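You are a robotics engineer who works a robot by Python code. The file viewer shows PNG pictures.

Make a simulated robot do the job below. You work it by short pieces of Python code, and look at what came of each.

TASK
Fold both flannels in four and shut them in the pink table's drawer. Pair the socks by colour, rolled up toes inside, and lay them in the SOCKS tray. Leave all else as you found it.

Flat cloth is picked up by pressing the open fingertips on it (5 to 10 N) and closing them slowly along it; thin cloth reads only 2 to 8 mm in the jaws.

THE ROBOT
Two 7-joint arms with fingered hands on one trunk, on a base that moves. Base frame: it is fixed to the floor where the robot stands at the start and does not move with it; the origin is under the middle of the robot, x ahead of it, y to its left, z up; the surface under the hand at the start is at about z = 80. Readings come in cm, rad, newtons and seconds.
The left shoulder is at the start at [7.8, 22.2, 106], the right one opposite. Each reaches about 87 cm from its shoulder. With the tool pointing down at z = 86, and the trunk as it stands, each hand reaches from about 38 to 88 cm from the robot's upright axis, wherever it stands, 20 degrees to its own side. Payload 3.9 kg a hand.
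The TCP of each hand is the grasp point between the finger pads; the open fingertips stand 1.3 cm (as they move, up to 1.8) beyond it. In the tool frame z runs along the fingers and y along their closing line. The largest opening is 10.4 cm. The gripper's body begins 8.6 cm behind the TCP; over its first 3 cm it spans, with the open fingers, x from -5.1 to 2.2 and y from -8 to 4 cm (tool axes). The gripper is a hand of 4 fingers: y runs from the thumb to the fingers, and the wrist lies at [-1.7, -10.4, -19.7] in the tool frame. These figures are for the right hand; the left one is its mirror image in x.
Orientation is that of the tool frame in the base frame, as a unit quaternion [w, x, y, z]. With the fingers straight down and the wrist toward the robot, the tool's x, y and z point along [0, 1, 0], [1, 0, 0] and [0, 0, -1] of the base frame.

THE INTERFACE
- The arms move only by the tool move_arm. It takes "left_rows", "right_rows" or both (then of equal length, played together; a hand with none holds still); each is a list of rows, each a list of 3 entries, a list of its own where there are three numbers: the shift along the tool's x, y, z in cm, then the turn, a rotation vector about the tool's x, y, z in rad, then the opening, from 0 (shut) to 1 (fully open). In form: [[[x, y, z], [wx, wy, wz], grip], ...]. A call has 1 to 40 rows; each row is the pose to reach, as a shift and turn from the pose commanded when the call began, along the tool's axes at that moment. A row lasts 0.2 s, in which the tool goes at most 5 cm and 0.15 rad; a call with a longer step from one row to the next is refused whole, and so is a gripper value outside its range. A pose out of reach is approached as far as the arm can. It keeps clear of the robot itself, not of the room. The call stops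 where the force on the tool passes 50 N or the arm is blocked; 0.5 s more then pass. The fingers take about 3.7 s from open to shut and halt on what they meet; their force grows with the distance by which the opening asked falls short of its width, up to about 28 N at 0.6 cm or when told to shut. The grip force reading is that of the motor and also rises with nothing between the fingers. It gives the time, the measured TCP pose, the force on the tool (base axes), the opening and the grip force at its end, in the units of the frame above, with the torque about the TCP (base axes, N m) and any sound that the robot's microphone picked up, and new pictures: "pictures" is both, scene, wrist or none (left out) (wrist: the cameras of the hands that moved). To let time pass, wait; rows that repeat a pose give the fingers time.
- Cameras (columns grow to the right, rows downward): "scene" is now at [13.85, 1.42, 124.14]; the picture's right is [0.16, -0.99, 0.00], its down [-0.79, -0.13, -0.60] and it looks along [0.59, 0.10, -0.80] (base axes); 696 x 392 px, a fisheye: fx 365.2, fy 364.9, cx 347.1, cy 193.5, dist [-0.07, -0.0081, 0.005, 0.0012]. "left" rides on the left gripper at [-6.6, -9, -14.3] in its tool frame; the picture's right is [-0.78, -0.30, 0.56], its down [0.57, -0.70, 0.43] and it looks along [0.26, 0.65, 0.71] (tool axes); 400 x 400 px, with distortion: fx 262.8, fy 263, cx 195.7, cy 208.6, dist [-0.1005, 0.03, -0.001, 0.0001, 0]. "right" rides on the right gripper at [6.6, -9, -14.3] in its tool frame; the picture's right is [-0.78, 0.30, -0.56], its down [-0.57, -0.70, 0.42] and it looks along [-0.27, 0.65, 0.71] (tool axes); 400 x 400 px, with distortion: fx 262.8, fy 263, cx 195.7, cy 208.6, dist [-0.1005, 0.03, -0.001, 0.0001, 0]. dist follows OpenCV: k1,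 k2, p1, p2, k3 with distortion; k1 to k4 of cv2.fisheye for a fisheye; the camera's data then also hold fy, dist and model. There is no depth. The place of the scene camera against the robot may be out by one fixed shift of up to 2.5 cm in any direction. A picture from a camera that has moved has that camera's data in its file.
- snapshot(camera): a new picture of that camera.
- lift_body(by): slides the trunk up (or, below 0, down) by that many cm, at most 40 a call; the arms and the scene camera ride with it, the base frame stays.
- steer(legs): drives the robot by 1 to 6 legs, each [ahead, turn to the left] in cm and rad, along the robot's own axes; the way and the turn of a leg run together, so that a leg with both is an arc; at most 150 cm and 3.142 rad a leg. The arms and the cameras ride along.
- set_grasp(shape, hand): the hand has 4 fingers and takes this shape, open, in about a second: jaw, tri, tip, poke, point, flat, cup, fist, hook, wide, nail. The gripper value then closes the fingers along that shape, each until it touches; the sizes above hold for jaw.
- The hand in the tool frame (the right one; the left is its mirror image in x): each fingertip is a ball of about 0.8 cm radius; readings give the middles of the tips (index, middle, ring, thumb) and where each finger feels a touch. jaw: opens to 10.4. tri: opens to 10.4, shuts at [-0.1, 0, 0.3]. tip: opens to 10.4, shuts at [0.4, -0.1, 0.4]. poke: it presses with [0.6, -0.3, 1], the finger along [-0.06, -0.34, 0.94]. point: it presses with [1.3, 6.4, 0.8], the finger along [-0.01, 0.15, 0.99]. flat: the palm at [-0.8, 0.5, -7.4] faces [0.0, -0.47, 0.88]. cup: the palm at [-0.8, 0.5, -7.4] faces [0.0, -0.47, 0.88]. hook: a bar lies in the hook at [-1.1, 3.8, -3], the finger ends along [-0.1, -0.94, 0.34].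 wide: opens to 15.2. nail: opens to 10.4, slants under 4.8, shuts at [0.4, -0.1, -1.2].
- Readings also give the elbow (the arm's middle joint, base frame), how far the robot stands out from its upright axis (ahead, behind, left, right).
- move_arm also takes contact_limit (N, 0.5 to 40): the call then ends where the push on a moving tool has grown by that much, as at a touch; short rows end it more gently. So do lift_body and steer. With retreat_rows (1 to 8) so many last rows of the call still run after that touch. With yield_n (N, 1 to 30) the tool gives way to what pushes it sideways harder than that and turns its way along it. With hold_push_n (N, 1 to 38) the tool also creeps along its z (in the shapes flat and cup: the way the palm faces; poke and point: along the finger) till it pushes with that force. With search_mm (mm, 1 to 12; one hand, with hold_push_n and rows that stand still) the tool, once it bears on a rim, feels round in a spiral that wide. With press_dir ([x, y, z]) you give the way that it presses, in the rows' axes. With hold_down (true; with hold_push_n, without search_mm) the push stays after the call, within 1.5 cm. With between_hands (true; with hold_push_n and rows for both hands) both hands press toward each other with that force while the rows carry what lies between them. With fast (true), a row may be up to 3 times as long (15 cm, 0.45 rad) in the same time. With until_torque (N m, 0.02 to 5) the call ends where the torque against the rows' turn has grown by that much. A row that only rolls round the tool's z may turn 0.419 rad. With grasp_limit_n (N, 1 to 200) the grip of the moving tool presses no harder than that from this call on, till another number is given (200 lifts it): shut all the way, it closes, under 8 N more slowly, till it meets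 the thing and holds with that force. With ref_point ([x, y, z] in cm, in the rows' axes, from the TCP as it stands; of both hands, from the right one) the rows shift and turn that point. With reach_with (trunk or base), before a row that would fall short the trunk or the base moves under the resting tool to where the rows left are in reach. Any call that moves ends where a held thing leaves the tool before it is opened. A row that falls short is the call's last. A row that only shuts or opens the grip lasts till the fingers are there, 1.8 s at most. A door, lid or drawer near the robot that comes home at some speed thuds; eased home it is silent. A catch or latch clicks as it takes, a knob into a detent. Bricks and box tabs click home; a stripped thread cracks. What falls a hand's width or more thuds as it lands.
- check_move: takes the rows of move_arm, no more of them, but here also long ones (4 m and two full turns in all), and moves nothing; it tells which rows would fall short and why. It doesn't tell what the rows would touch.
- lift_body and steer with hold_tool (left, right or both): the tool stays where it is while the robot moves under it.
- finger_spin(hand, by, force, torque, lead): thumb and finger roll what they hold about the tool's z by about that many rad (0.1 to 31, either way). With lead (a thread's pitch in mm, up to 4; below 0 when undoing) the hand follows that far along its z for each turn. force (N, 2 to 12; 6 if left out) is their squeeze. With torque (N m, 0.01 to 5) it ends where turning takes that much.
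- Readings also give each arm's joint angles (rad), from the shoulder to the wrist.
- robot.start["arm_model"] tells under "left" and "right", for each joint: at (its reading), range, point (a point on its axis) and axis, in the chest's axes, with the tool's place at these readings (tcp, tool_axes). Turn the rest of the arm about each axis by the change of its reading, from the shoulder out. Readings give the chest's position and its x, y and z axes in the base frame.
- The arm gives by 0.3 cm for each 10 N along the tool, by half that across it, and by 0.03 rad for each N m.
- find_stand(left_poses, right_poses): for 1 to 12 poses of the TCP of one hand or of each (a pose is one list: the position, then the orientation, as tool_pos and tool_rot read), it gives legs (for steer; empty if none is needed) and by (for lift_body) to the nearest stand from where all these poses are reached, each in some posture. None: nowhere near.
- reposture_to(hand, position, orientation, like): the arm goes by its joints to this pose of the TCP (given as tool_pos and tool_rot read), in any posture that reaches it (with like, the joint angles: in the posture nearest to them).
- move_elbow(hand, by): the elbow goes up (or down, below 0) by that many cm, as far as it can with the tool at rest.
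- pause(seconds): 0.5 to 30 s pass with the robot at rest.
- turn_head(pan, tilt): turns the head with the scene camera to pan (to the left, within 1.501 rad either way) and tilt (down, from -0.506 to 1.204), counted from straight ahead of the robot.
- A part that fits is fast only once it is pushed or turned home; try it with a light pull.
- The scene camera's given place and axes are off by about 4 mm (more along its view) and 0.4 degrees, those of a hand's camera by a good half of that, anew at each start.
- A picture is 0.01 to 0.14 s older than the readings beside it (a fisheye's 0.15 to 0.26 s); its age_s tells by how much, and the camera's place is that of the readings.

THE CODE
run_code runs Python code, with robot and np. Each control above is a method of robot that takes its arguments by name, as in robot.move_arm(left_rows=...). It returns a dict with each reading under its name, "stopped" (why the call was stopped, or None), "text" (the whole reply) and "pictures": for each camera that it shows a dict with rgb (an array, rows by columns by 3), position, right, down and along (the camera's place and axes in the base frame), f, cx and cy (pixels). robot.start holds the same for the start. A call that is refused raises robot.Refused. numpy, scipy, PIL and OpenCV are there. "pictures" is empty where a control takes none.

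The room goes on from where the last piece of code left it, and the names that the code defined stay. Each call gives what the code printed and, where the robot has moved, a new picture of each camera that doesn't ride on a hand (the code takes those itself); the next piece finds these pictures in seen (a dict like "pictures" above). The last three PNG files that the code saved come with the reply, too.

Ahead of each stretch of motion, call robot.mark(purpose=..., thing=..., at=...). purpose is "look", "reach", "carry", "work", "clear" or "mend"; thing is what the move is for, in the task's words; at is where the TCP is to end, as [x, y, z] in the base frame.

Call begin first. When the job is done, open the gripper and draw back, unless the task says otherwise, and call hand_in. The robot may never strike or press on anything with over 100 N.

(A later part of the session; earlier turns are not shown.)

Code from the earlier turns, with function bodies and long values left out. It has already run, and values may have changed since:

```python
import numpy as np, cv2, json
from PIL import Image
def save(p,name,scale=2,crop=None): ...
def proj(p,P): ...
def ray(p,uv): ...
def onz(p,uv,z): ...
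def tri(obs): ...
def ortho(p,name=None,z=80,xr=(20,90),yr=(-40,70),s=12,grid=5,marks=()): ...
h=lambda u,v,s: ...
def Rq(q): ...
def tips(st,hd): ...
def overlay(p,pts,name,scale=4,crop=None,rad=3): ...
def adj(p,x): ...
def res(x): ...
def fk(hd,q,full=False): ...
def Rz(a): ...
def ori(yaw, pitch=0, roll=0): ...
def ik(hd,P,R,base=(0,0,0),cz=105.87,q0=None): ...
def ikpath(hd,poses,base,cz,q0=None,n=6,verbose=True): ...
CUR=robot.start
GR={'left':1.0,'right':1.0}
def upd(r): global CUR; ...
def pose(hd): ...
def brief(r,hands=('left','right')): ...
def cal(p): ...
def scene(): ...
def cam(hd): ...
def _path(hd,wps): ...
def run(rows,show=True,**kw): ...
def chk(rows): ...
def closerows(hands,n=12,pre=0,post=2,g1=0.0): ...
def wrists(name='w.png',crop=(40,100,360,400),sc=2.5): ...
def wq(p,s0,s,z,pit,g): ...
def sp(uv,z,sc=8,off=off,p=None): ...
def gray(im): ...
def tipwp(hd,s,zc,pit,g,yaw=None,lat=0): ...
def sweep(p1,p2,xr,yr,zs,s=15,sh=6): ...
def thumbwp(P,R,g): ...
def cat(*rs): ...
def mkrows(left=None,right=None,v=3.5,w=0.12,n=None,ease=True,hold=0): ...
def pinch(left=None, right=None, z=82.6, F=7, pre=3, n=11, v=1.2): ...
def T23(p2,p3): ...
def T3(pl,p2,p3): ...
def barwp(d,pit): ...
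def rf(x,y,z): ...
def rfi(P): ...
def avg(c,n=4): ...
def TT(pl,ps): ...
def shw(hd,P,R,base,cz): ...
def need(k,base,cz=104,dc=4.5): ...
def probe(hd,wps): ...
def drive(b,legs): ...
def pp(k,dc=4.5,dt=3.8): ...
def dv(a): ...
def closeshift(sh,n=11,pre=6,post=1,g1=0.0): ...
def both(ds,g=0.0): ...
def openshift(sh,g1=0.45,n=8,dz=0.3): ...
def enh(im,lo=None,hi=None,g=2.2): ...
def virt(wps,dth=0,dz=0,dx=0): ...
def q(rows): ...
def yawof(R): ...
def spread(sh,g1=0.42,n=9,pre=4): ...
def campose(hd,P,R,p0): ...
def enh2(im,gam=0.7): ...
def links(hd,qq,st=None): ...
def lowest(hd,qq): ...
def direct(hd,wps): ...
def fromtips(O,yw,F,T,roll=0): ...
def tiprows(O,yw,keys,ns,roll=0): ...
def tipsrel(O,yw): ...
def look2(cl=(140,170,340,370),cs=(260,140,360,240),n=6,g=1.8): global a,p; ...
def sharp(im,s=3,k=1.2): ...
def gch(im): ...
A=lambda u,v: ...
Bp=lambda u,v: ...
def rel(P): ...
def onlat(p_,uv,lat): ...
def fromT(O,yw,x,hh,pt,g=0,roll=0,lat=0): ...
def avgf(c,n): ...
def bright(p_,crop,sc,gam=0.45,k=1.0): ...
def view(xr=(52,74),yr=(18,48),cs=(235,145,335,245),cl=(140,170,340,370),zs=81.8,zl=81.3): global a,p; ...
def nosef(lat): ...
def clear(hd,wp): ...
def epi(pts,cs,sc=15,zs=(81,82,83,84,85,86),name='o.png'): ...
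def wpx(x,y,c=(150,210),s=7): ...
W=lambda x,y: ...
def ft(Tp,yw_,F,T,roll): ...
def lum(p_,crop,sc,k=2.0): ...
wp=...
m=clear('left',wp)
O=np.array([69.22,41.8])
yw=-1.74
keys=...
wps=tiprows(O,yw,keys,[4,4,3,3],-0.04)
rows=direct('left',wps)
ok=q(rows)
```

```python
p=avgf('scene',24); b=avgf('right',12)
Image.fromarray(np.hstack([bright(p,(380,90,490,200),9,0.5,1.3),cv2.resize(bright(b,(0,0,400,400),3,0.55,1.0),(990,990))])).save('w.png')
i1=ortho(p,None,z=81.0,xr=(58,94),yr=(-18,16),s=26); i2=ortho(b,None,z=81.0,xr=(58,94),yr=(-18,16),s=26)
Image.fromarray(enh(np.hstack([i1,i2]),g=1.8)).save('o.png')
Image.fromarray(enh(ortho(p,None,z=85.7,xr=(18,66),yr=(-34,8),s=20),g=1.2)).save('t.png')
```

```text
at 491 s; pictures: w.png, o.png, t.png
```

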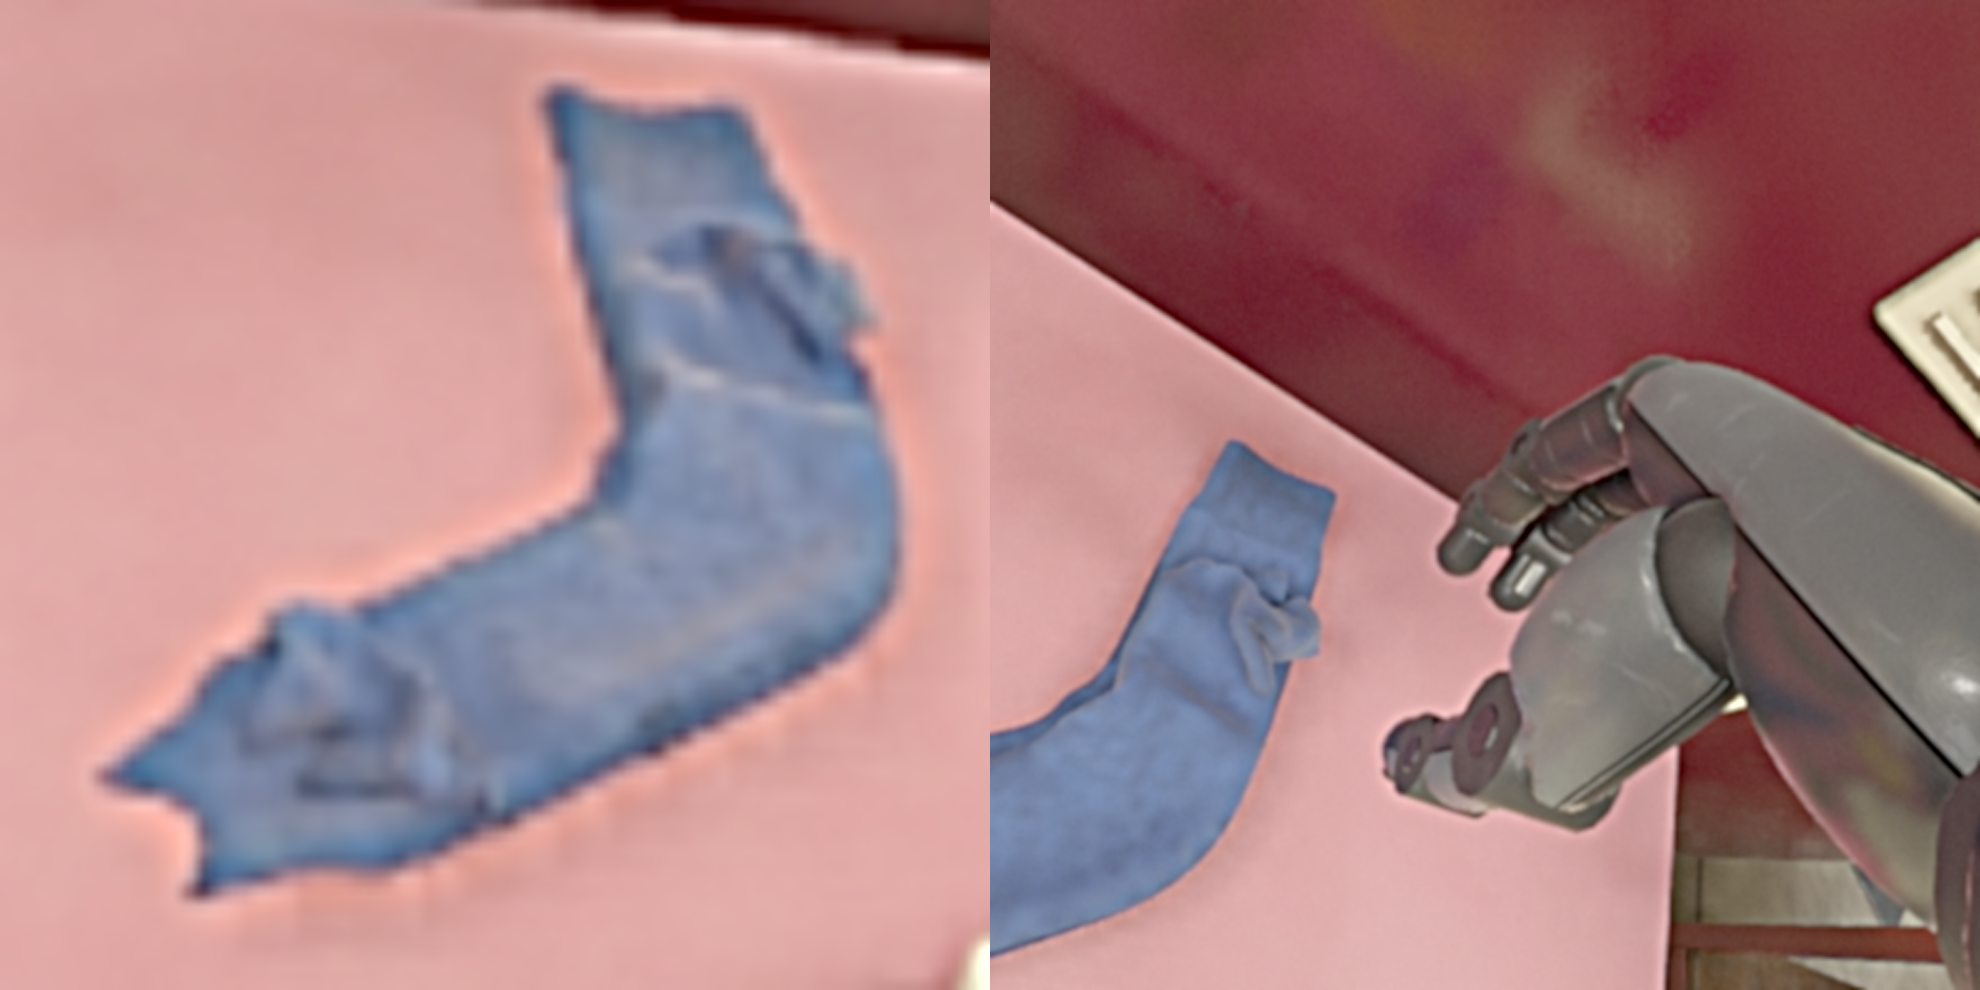

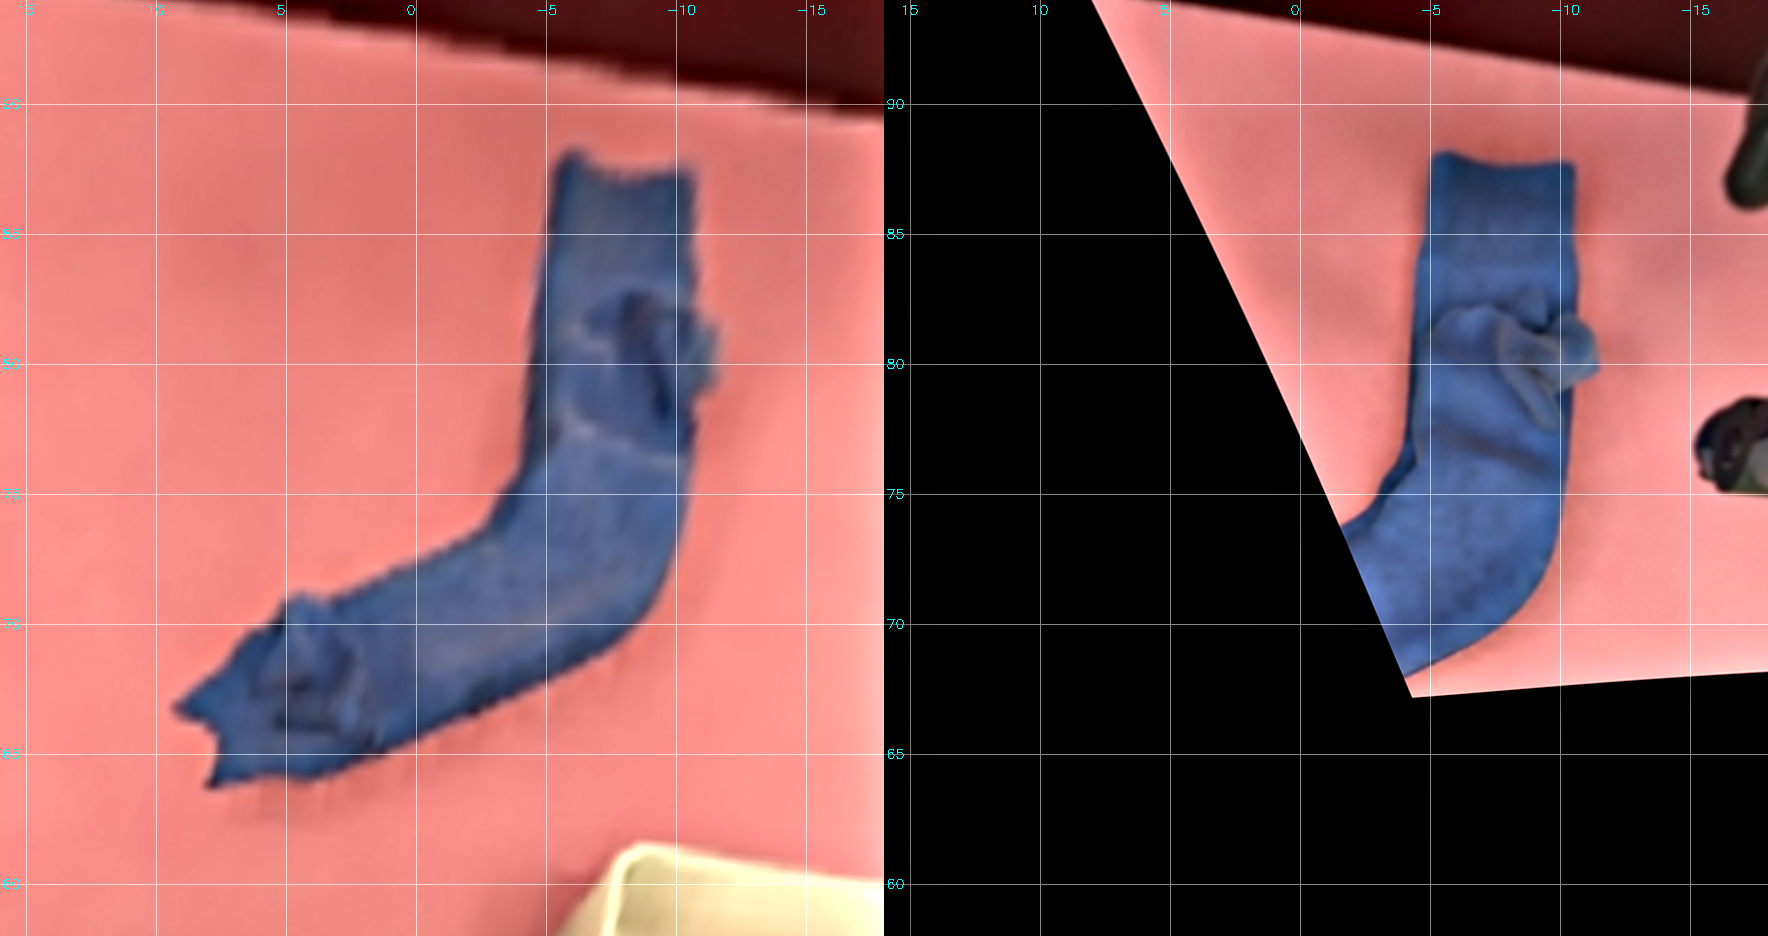

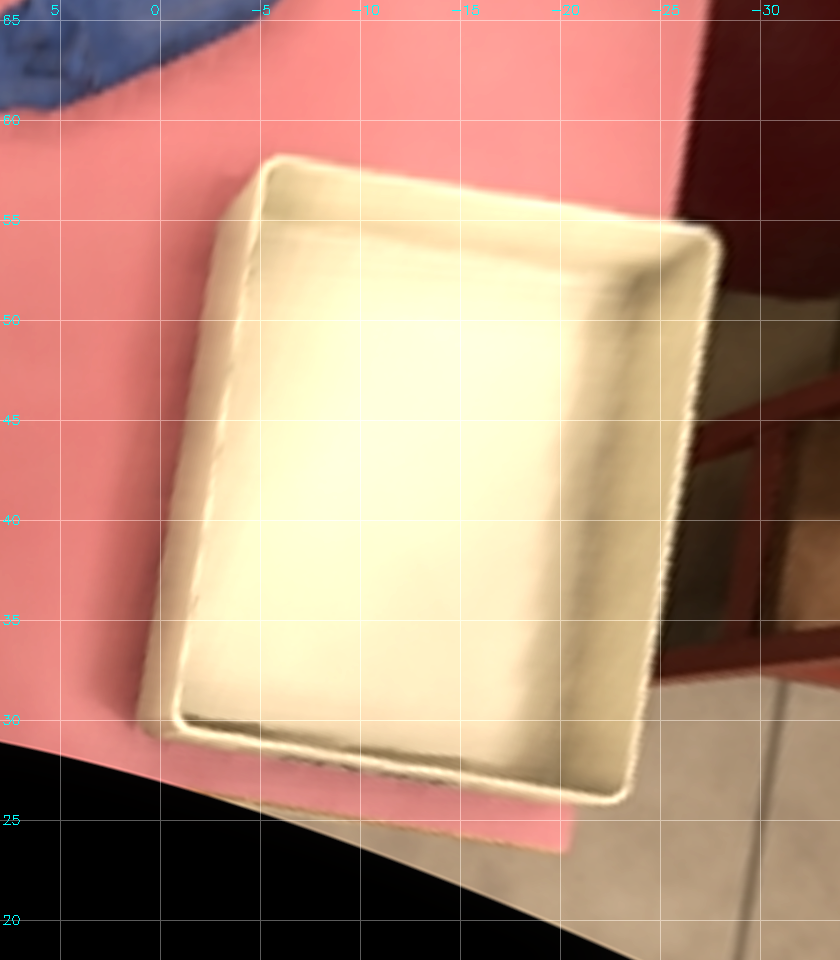

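```python
brief(CUR)
view(xr=(58,82),yr=(28,52),cs=(215,115,315,215),cl=(100,150,300,350),zs=82.5,zl=82.5)
save(p,'s.png') if False else Image.fromarray(cv2.resize(p['rgb'],None,fx=2,fy=2,interpolation=cv2.INTER_CUBIC)).save('s.png')
print(tips(CUR,'left').round(2))
```

```text
t 490.6 stopped: None base [12.06, 22.69, -0.242] chest z 113.2
  left [69.4, 42.49, 85.08] yaw -1.74 z [-0.07 -0.2  -0.98] F [-0.7, -0.2, 0.0] gap 5.55 gf 0.0 q [0.578, 1.367, -0.871, 1.297, -0.719, 1.311, 1.4]
  right [76.98, -11.95, 92.0] yaw -0.25 z [ 0. -0. -1.] F [0.0, -0.1, 0.1] gap 4.26 gf 0.1 q [1.628, 1.004, -1.723, 1.23, -1.635, 0.789, -2.45]
   left joints allow a turn about the tool's z of [4.712, -1.222]
[[67.77 39.15 85.52]
 [69.88 38.7  85.45]
 [72.1  38.29 85.68]
 [69.96 45.94 84.05]]
at 491 s; pictures: w.png, o.png, s.png
```

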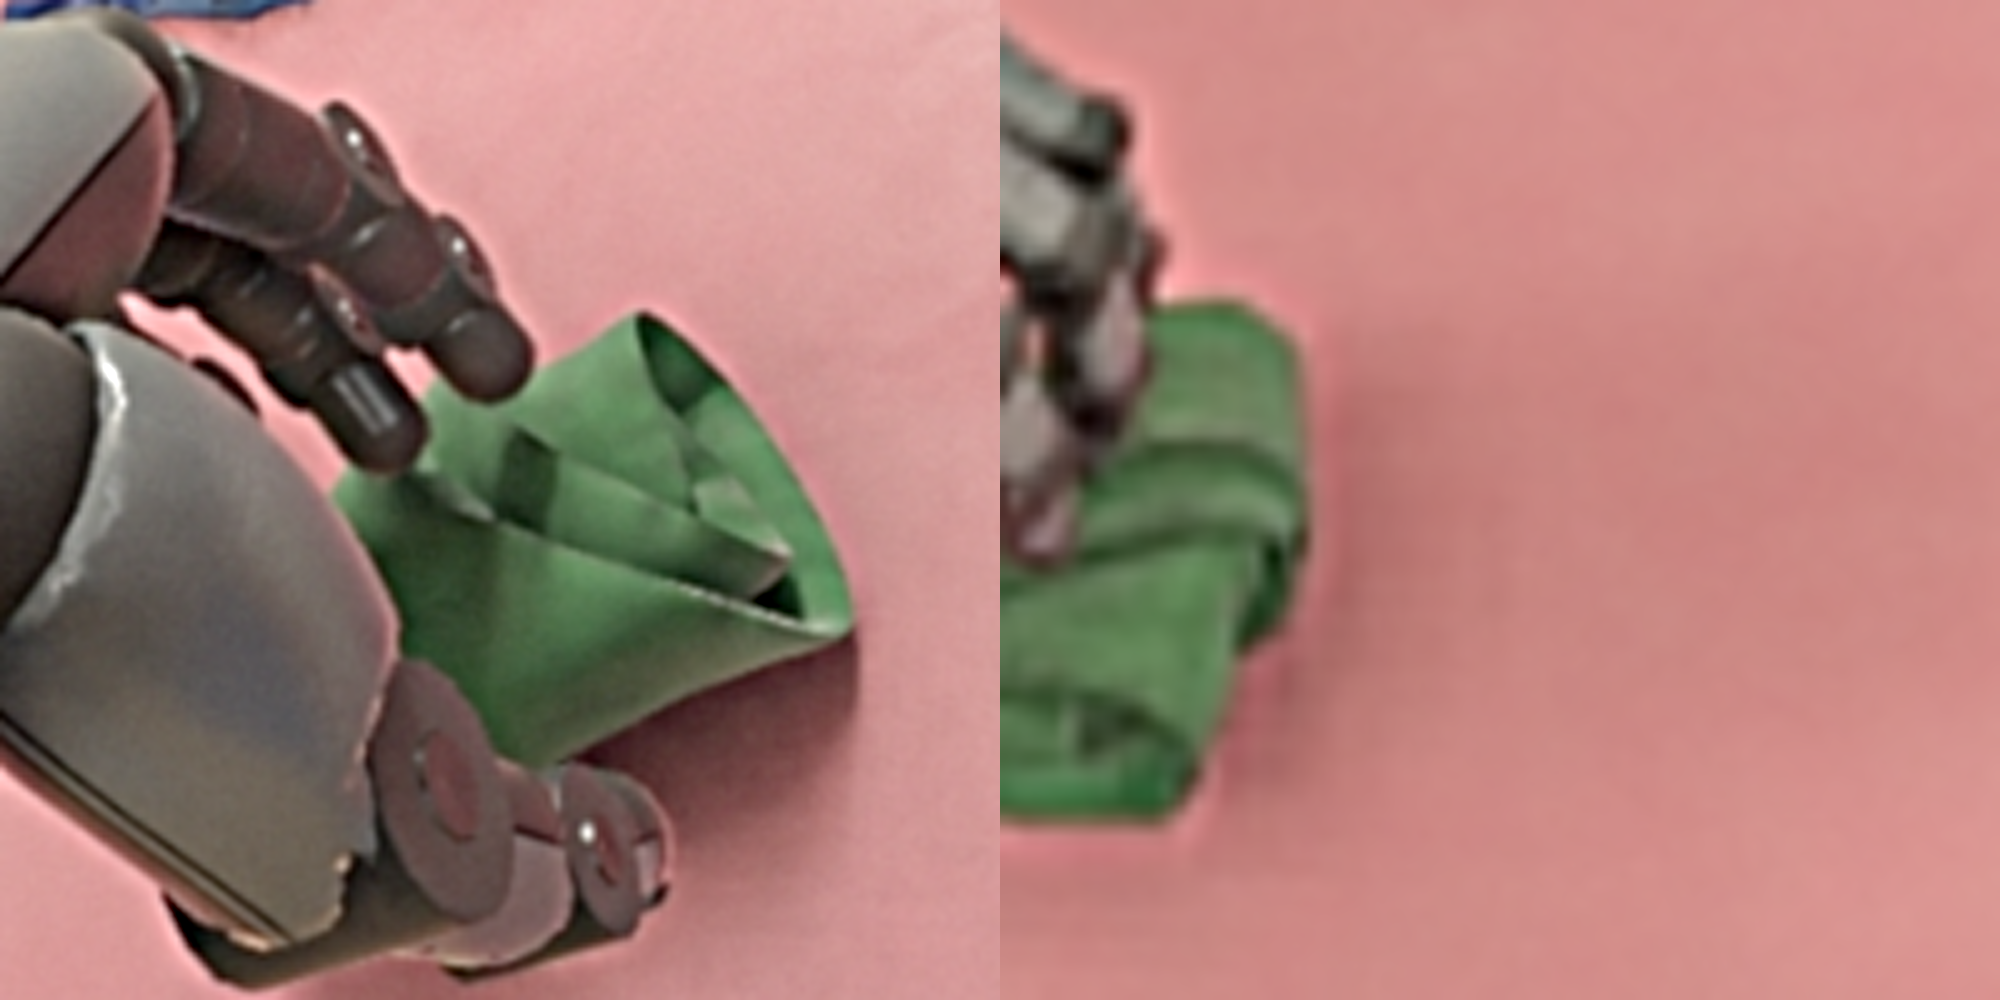

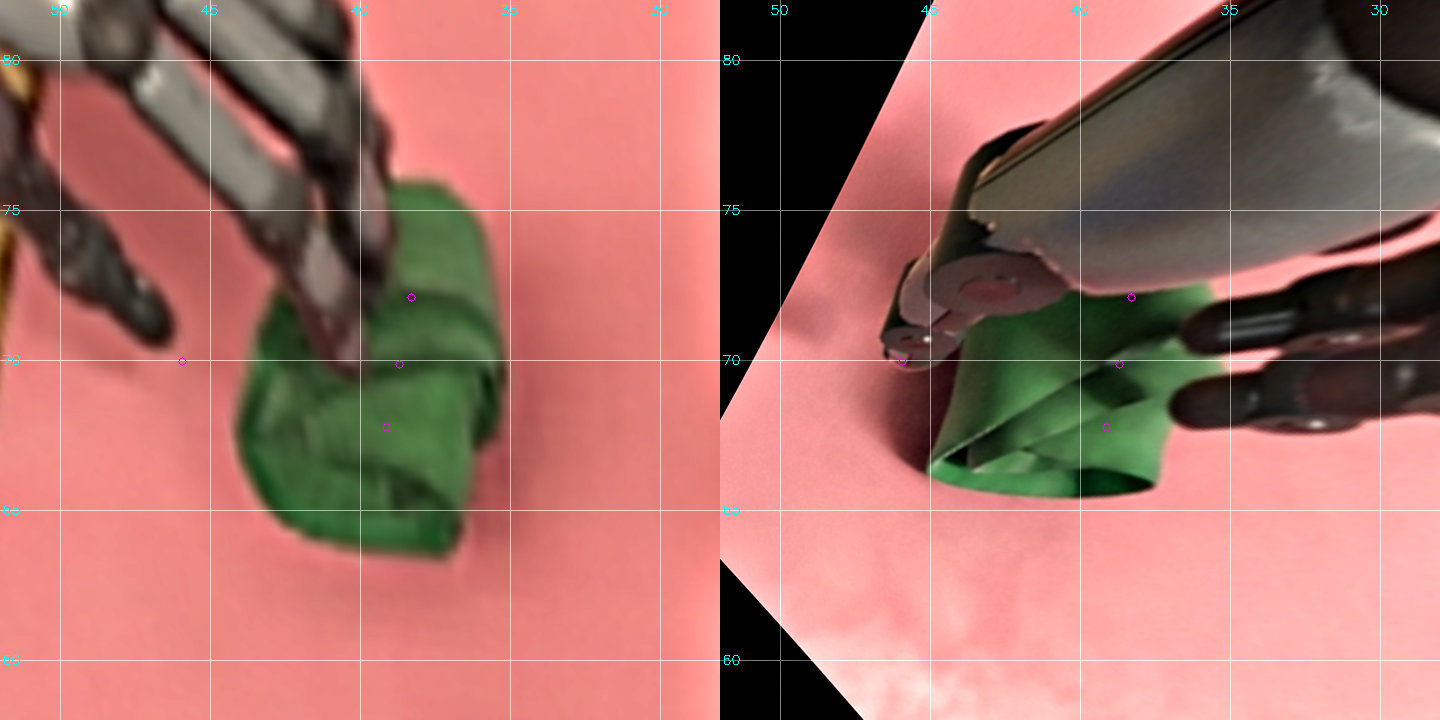

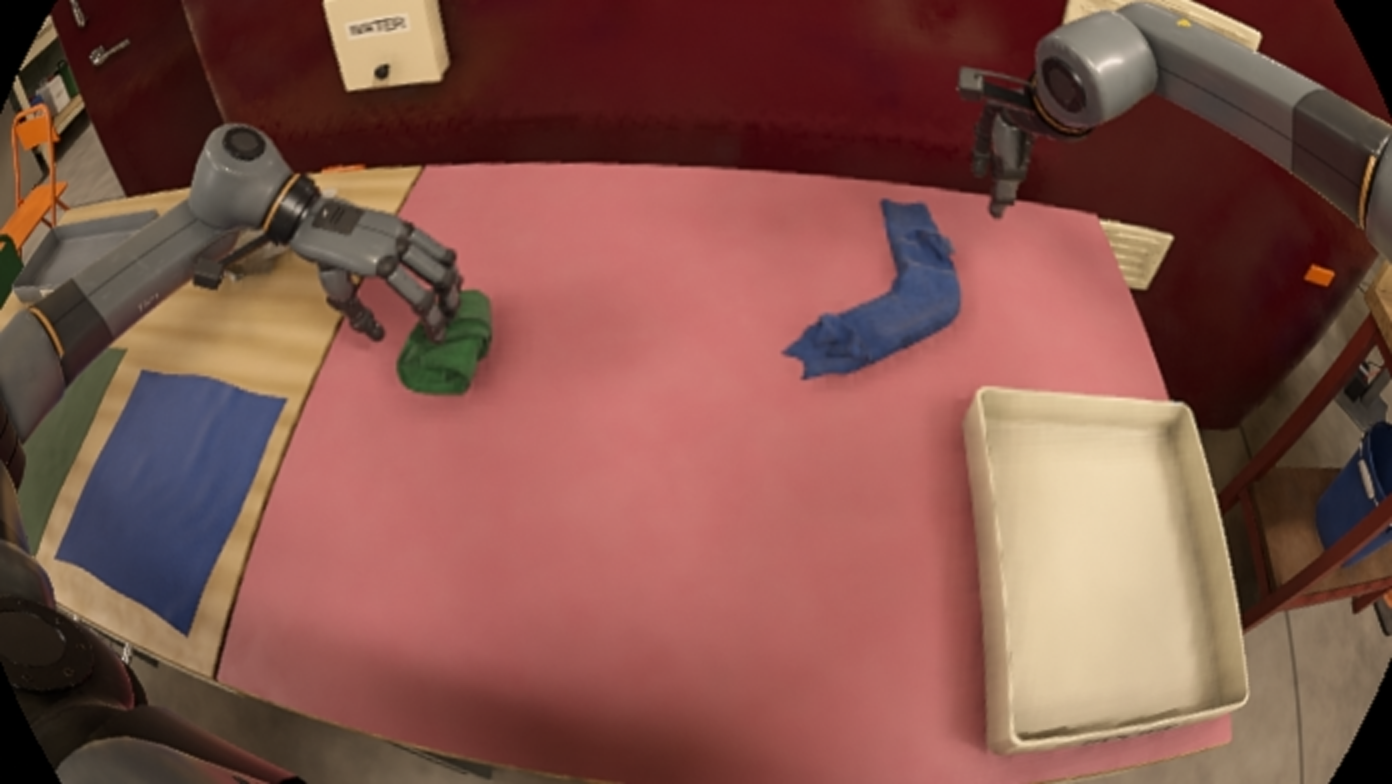

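```python
print({k:v for k,v in CUR.items() if k not in ('pictures','text') and 'left' not in k and 'right' not in k})
im=ortho(p,None,z=85.7,xr=(20,66),yr=(-34,6),s=20)
im2=ortho(p,None,z=80.6,xr=(20,66),yr=(-34,6),s=20)
Image.fromarray(np.hstack([im,im2])).save('o.png')
q0=CUR['left_joint angles']; base=CUR['robot x, y, heading']; cz=CUR['chest position'][2]
for tgt in [(49,-11.5,84),(37,-9.5,84)]:
  for yw in (-1.73,-2.0,-2.3,-2.6,-3.0,-3.3):
    for pt in (-0.77,-0.5):
        wp=[((70,38,84),ori(-1.62,pt)),((62,20,95),ori((yw-1.62)/2,pt)),((tgt[0],tgt[1],94),ori(yw,pt)),(tgt,ori(yw,pt))]
        o=ikpath('left',wp,base,cz,q0,verbose=False)
        print(tgt,yw,pt,o[-1][0].round(2),o[-1][1:],[x[1] for x in o])
```

```text
{'stopped': None, 't': 490.6, 'robot x, y, heading': [12.06, 22.69, -0.242], 'stands out': [78.0, 24.0, 57.0, 45.0], 'chest position': [12.16, 22.83, 113.2], 'chest axes': [[0.9703, -0.2421, -0.0001], [0.2421, 0.9703, 0.0], [0.0001, 0.0, 1.0]], 'head pan, tilt': [0.161, 0.93]}
(49, -11.5, 84) -1.73 -0.77 [ 1.77 -0.37 -1.86  0.35 -1.02  1.4   2.64] (1.41, 0.035, 0.03) [0.0, 0.0, 0.54, 1.41]
(49, -11.5, 84) -1.73 -0.5 [ 1.53 -0.15 -1.31  0.69 -1.62  1.31  2.76] (0.0, 0.0, 0.24) [0.0, 0.0, 0.0, 0.0]
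(49, -11.5, 84) -2.0 -0.77 [ 1.77 -0.37 -1.78  0.38 -1.13  1.4   2.42] (1.15, 0.029, 0.03) [0.0, 0.0, 0.22, 1.15]
(49, -11.5, 84) -2.0 -0.5 [ 1.53 -0.17 -1.31  0.66 -1.59  1.33  2.48] (0.0, 0.0, 0.23) [0.0, 0.0, 0.0, 0.0]
(49, -11.5, 84) -2.3 -0.77 [ 1.76 -0.37 -1.72  0.43 -1.22  1.39  2.18] (0.59, 0.015, 0.03) [0.0, 0.0, 0.02, 0.59]
(49, -11.5, 84) -2.3 -0.5 [ 1.53 -0.19 -1.31  0.64 -1.56  1.36  2.17] (0.0, 0.0, 0.21) [0.0, 0.0, 0.0, 0.0]
(49, -11.5, 84) -2.6 -0.77 [ 1.62 -0.36 -1.33  0.5  -1.73  1.48  1.95] (0.0, 0.0, 0.05) [0.0, 0.0, 0.0, 0.0]
(49, -11.5, 84) -2.6 -0.5 [ 1.54 -0.2  -1.31  0.64 -1.54  1.39  1.88] (0.0, 0.0, 0.2) [0.0, 0.0, 0.0, 0.0]
(49, -11.5, 84) -3.0 -0.77 [ 1.58 -0.24 -1.36  0.76 -1.75  1.45  1.68] (0.0, 0.0, 0.17) [0.0, 0.0, 0.02, 0.0]
(49, -11.5, 84) -3.0 -0.5 [ 1.54 -0.2  -1.32  0.65 -1.53  1.45  1.5 ] (0.0, 0.0, 0.2) [0.0, 0.0, 0.0, 0.0]
(49, -11.5, 84) -3.3 -0.77 [ 1.56 -0.15 -1.37  0.91 -1.77  1.42  1.45] (0.0, 0.0, 0.25) [0.0, 0.0, 0.01, 0.0]
(49, -11.5, 84) -3.3 -0.5 [ 1.54 -0.19 -1.33  0.68 -1.53  1.48  1.22] (0.0, 0.0, 0.21) [0.0, 0.0, 0.0, 0.0]
(37, -9.5, 84) -1.73 -0.77 [ 1.51 -0.37 -1.21  0.7  -1.85  1.62  2.97] (0.46, 0.019, 0.03) [0.0, 0.0, 0.5, 0.46]
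(37, -9.5, 84) -1.73 -0.5 [ 2.13 -0.12 -1.98  1.18 -0.72  0.82  2.97] (0.0, 0.0, 0.03) [0.0, 0.0, 0.01, 0.0]
(37, -9.5, 84) -2.0 -0.77 [ 1.61 -0.36 -1.36  0.75 -1.68  1.54  2.79] (0.0, 0.0, 0.04) [0.0, 0.0, 0.0, 0.0]
(37, -9.5, 84) -2.0 -0.5 [ 1.53 -0.12 -1.37  1.1  -1.65  1.31  2.88] (0.0, 0.0, 0.13) [0.0, 0.0, 0.01, 0.0]
(37, -9.5, 84) -2.3 -0.77 [ 1.62 -0.35 -1.37  0.82 -1.7   1.53  2.56] (0.0, 0.0, 0.05) [0.0, 0.0, 0.03, 0.0]
(37, -9.5, 84) -2.3 -0.5 [ 1.53 -0.14 -1.36  1.08 -1.61  1.33  2.57] (0.0, 0.0, 0.27) [0.0, 0.0, 0.01, 0.0]
(37, -9.5, 84) -2.6 -0.77 [ 1.62 -0.32 -1.38  0.92 -1.72  1.51  2.33] (0.0, 0.0, 0.08) [0.0, 0.0, 0.02, 0.0]
(37, -9.5, 84) -2.6 -0.5 [ 1.53 -0.15 -1.37  1.07 -1.58  1.35  2.27] (0.0, 0.0, 0.25) [0.0, 0.0, 0.01, 0.0]
(37, -9.5, 84) -3.0 -0.77 [ 1.61 -0.26 -1.39  1.07 -1.75  1.48  2.03] (0.0, 0.0, 0.14) [0.0, 0.0, 0.01, 0.0]
(37, -9.5, 84) -3.0 -0.5 [ 1.53 -0.16 -1.37  1.07 -1.56  1.4   1.88] (0.0, 0.0, 0.24) [0.0, 0.0, 0.01, 0.0]
(37, -9.5, 84) -3.3 -0.77 [ 1.59 -0.21 -1.4   1.18 -1.77  1.45  1.79] (0.0, 0.0, 0.2) [0.0, 0.0, 0.01, 0.0]
(37, -9.5, 84) -3.3 -0.5 [ 1.53 -0.16 -1.37  1.08 -1.55  1.44  1.59] (0.0, 0.0, 0.24) [0.0, 0.0, 0.01, 0.0]
at 491 s; pictures: o.png
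```

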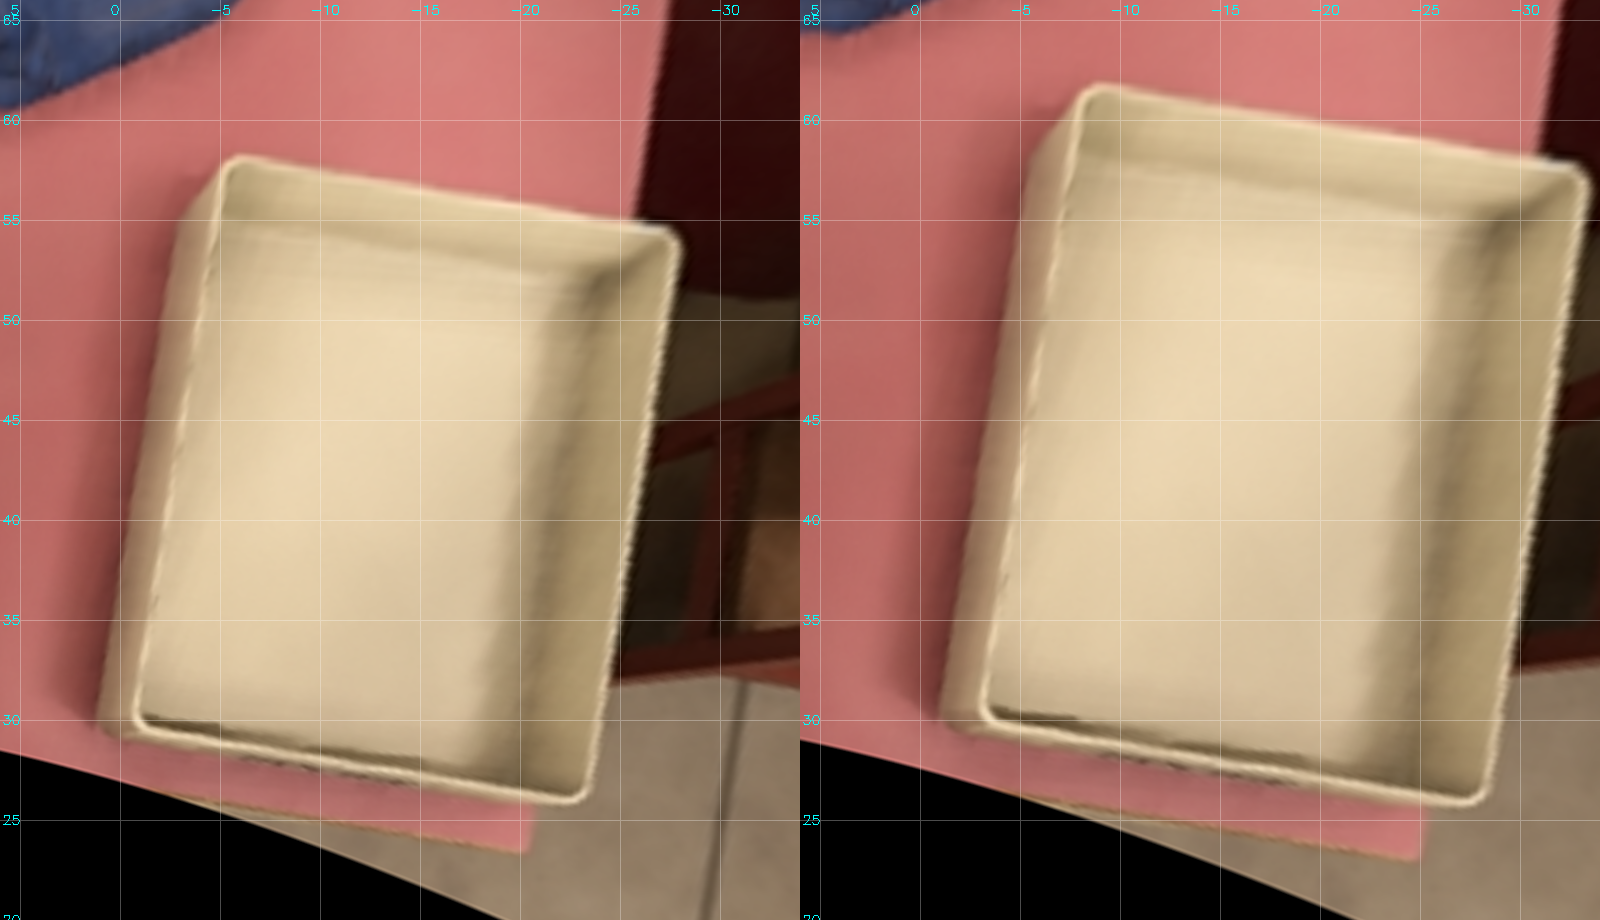

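```python
b=avgf('right',12); p=avgf('scene',12)
print(proj(b,[80.5,-9.7,81]),proj(p,[80.5,-9.7,81]))
Image.fromarray(np.hstack([bright(b,(0,0,400,400),2.5,0.6),bright(p,(385,90,495,200),1000/110,0.55)[:1000]])).save('w.png')
i1=ortho(p,None,z=81,xr=(60,92),yr=(-16,12),s=30); i2=ortho(b,None,z=81,xr=(60,92),yr=(-16,12),s=30)
Image.fromarray(enh(np.hstack([i1,i2]),g=2.2)).save('o.png')
```

```text
[117.52309488 252.07584888] [467.34560543 121.50746152]
at 491 s; pictures: w.png, o.png
```

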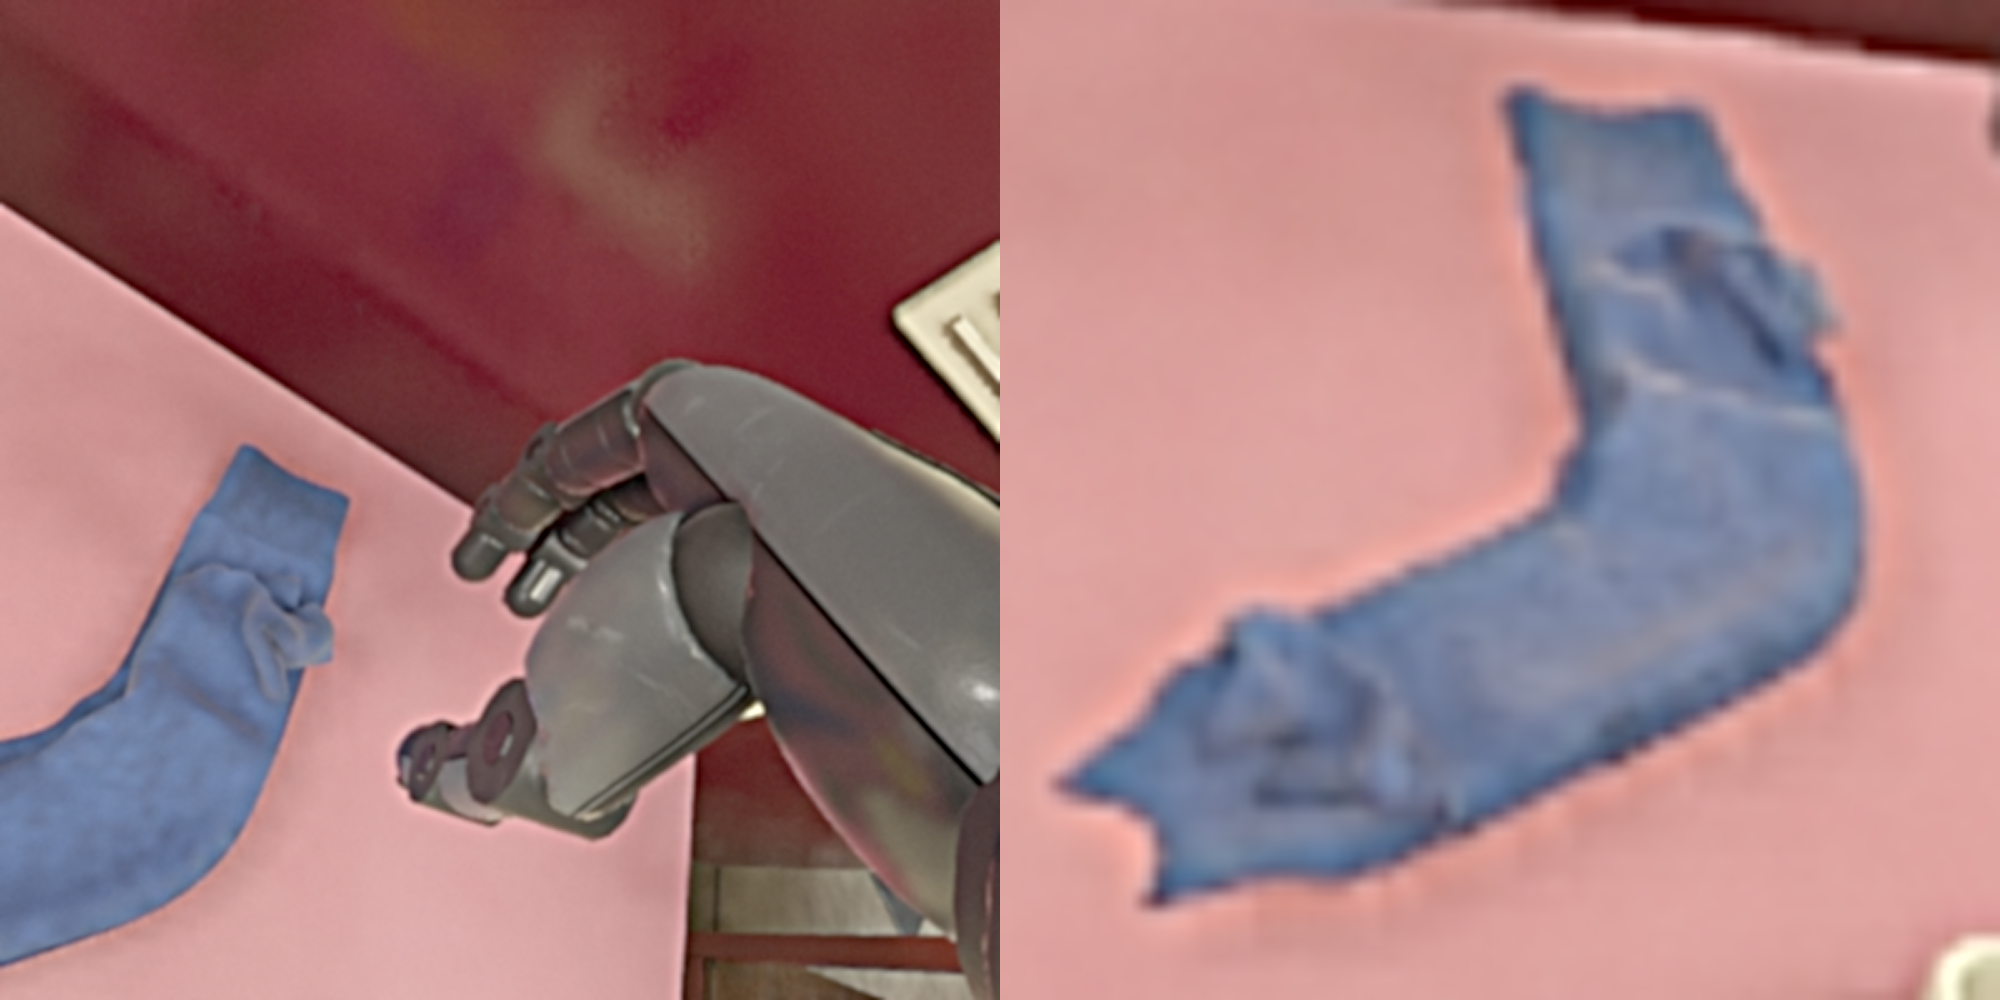

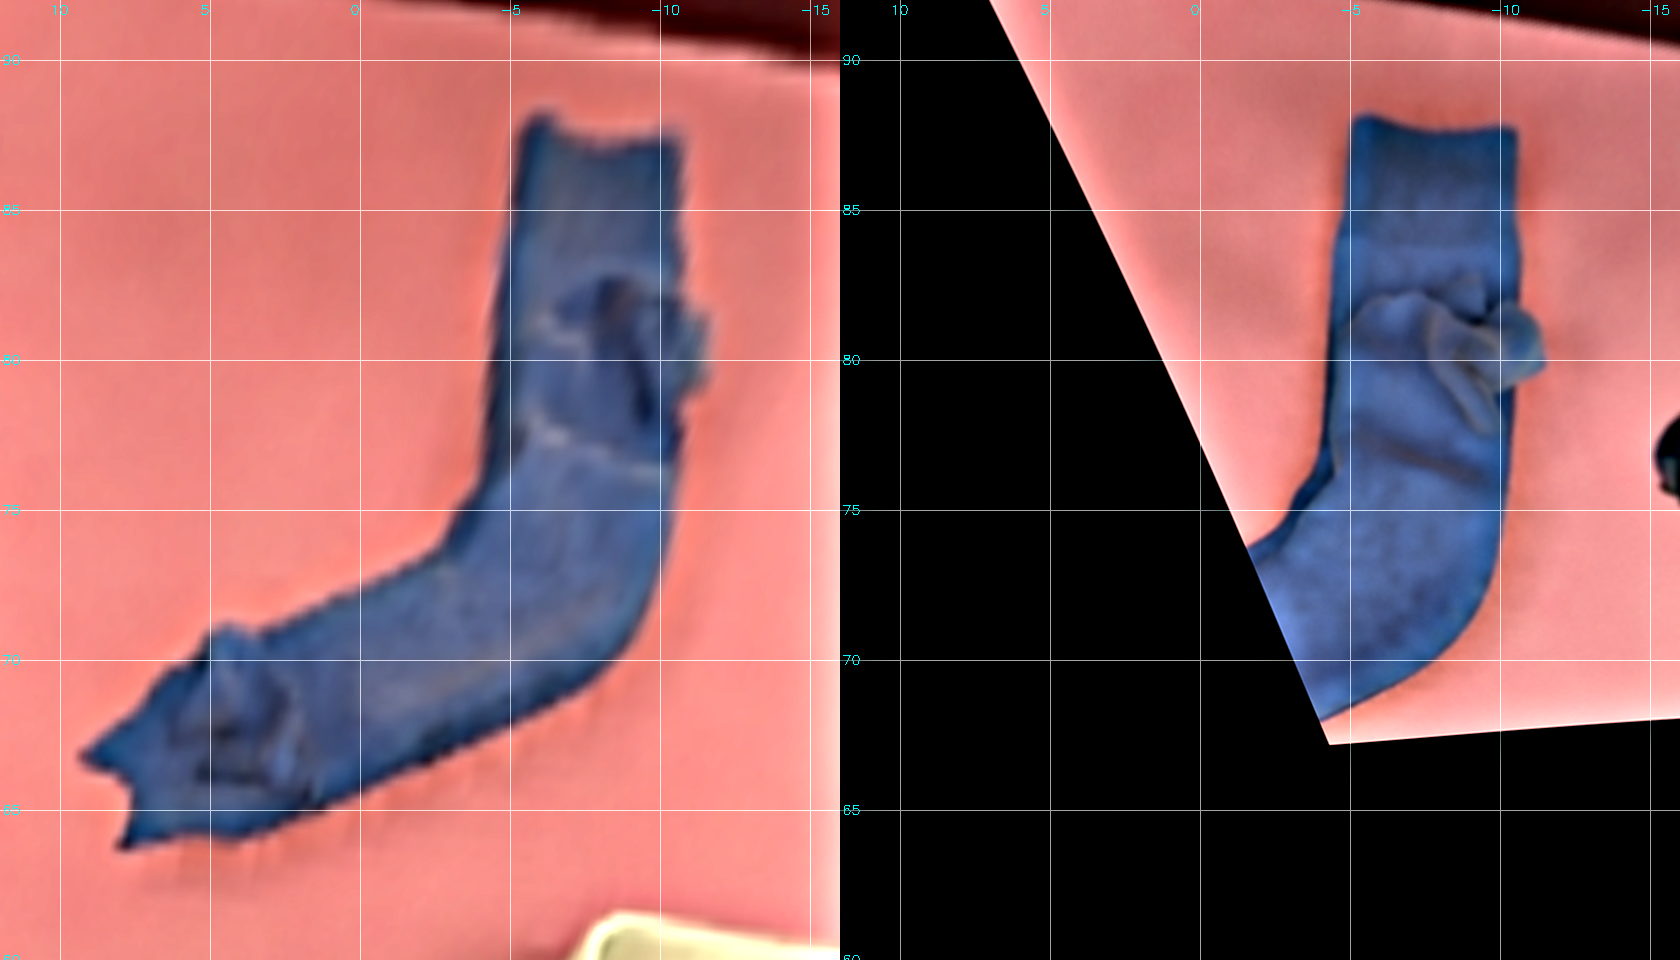

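```python
Image.fromarray(bright(b,(80,215,150,290),14,0.6)).save('w.png')
print(CUR['left_fingertips'],CUR['right_fingertips'],GR)
Ob=np.array([75.6,-7.2]); ywb=-0.16
w0=fromtips(Ob,ywb,(1.9,2.6),(0,2.5))
w1=fromtips(Ob,ywb,(1.9,1.3),(0,1.2))
w2=fromtips(Ob,ywb,(11.5,1.4),(0,1.1))
for w in (w0,w1,w2): print(w[0].round(2),w[2])
print(clear('right',[w0,w1,w2]))
print(q(mkrows(right=[((76.6,-8.2,86.5),w0[1],0.15),w0,w1,w2])))
```

```text
[[-1.05, 3.58, 0.35], [1.11, 3.66, 0.35], [3.36, 3.74, 0.04], [0.0, -3.63, 0.29]] [[0.96, 2.9, 0.39], [-1.12, 2.95, 0.25], [-3.14, 3.04, 0.04], [0.02, -3.2, 0.34]] {'left': 0.56, 'right': 0.42}
[76.52 -7.35 83.13] 0.024
[76.52 -7.35 81.83] 0.024
[81.27 -8.11 81.83] 0.947
[76.5 -7.3 83.1] [ 1.54  0.89 -1.79  1.27 -1.85  0.61 -2.25] 0.0 0.0 margin 0.76 low 14.3 elbow z 117.9
[76.5 -7.3 81.8] [ 1.53  0.87 -1.79  1.25 -1.86  0.6  -2.23] 0.0 0.0 margin 0.77 low 13.0 elbow z 117.3
[81.3 -8.1 81.8] [ 1.46  0.73 -1.71  0.93 -1.64  0.61 -2.55] 0.0 0.0 margin 0.45 low 14.6 elbow z 114.3
13.0
OK
at 491 s; pictures: scene, w.png
```

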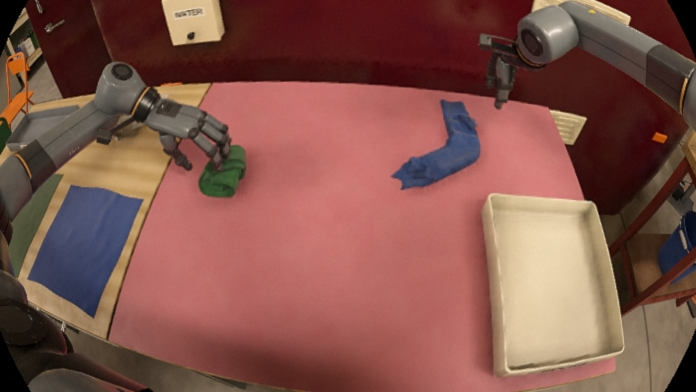

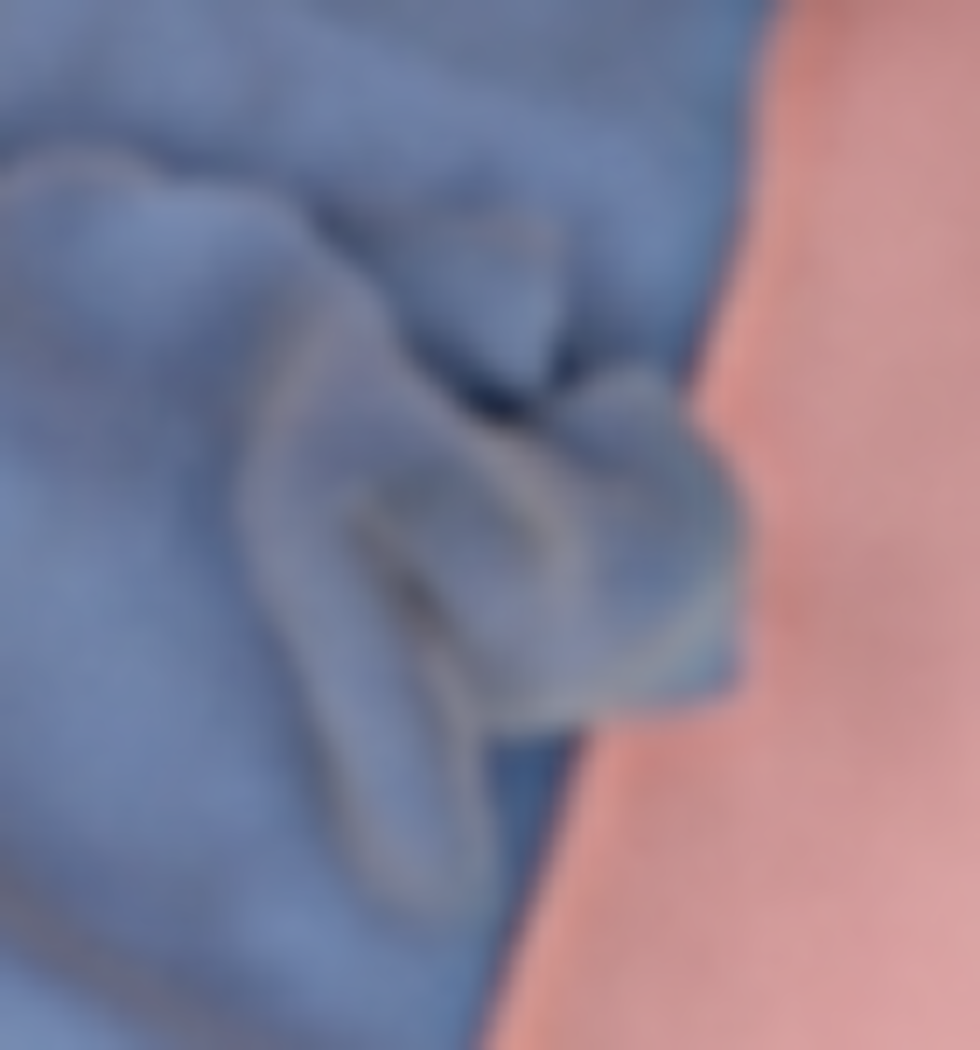

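```python
Ob=np.array([75.2,-7.3]); ywb=-0.12; rl=0.07
w0=fromtips(Ob,ywb,(1.9,2.7),(0,2.5),rl)
print((w0[0]+np.array([[0.7,0.9,0.4],[-1.1,0.9,0.4],[-3,0.9,0],[0,-1,0.3]])@w0[1].T).round(2))
robot.mark(purpose='mend',thing='bunched cuff of the upper blue sock',at=w0[0].round(1).tolist())
r=run(mkrows(right=[((76.4,-8.4,86.5),w0[1],0.12),w0],v=1.6))
ws=[fromtips(Ob,ywb,(1.9,h+0.2),(0,h),rl) for h in np.arange(2.3,0.75,-0.2)]
r=run(direct('right',ws),contact_limit=3)
print((tips(CUR,'right')-[0,0,80.2]).round(2),[ (k,v) for k,v in r.items() if 'right' in k and 'touch' in k])
b=avgf('right',8); Image.fromarray(bright(b,(100,130,320,350),4.5,0.6)).save('w.png')
```

```text
[[ 77.11  -6.83  82.92]
 [ 76.91  -8.61  82.8 ]
 [ 76.65 -10.52  83.06]
 [ 75.15  -7.3   82.77]]
t 492.9 stopped: None base [12.06, 22.69, -0.242] chest z 113.16
  right [76.08, -7.36, 83.16] yaw -0.11 z [ 0.11  0.06 -0.99] F [0.4, -0.2, 0.2] gap 0.48 gf 3.7 q [1.517, 0.956, -1.784, 1.321, -1.834, 0.496, -2.271]
   right joints allow a turn about the tool's z of [1.92, 0.0]
t 495.5 stopped: stopped in row 8 (right hand): the force on the tool changed by as much as was asked; the commanded pose now lies on the row's line, as far along as the tool got base [12.06, 22.69, -0.242] chest z 113.16
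  right [76.1, -7.47, 81.81] yaw -0.11 z [ 0.11  0.05 -0.99] F [0.0, 0.3, 1.7] gap 0.21 gf 0.1 q [1.499, 0.937, -1.791, 1.309, -1.888, 0.48, -2.227]
   right joints allow a turn about the tool's z of [1.92, 0.0]
   stopped in row 8 (right hand) the force on the tool changed by as much as was asked; the commanded pose now lies on the row's line, as far along as the tool got
[[ 77.11  -6.81   1.37]
 [ 76.86  -8.68   1.22]
 [ 76.58 -10.6    1.51]
 [ 75.2   -7.38   1.28]] []
at 496 s; pictures: scene, w.png
```

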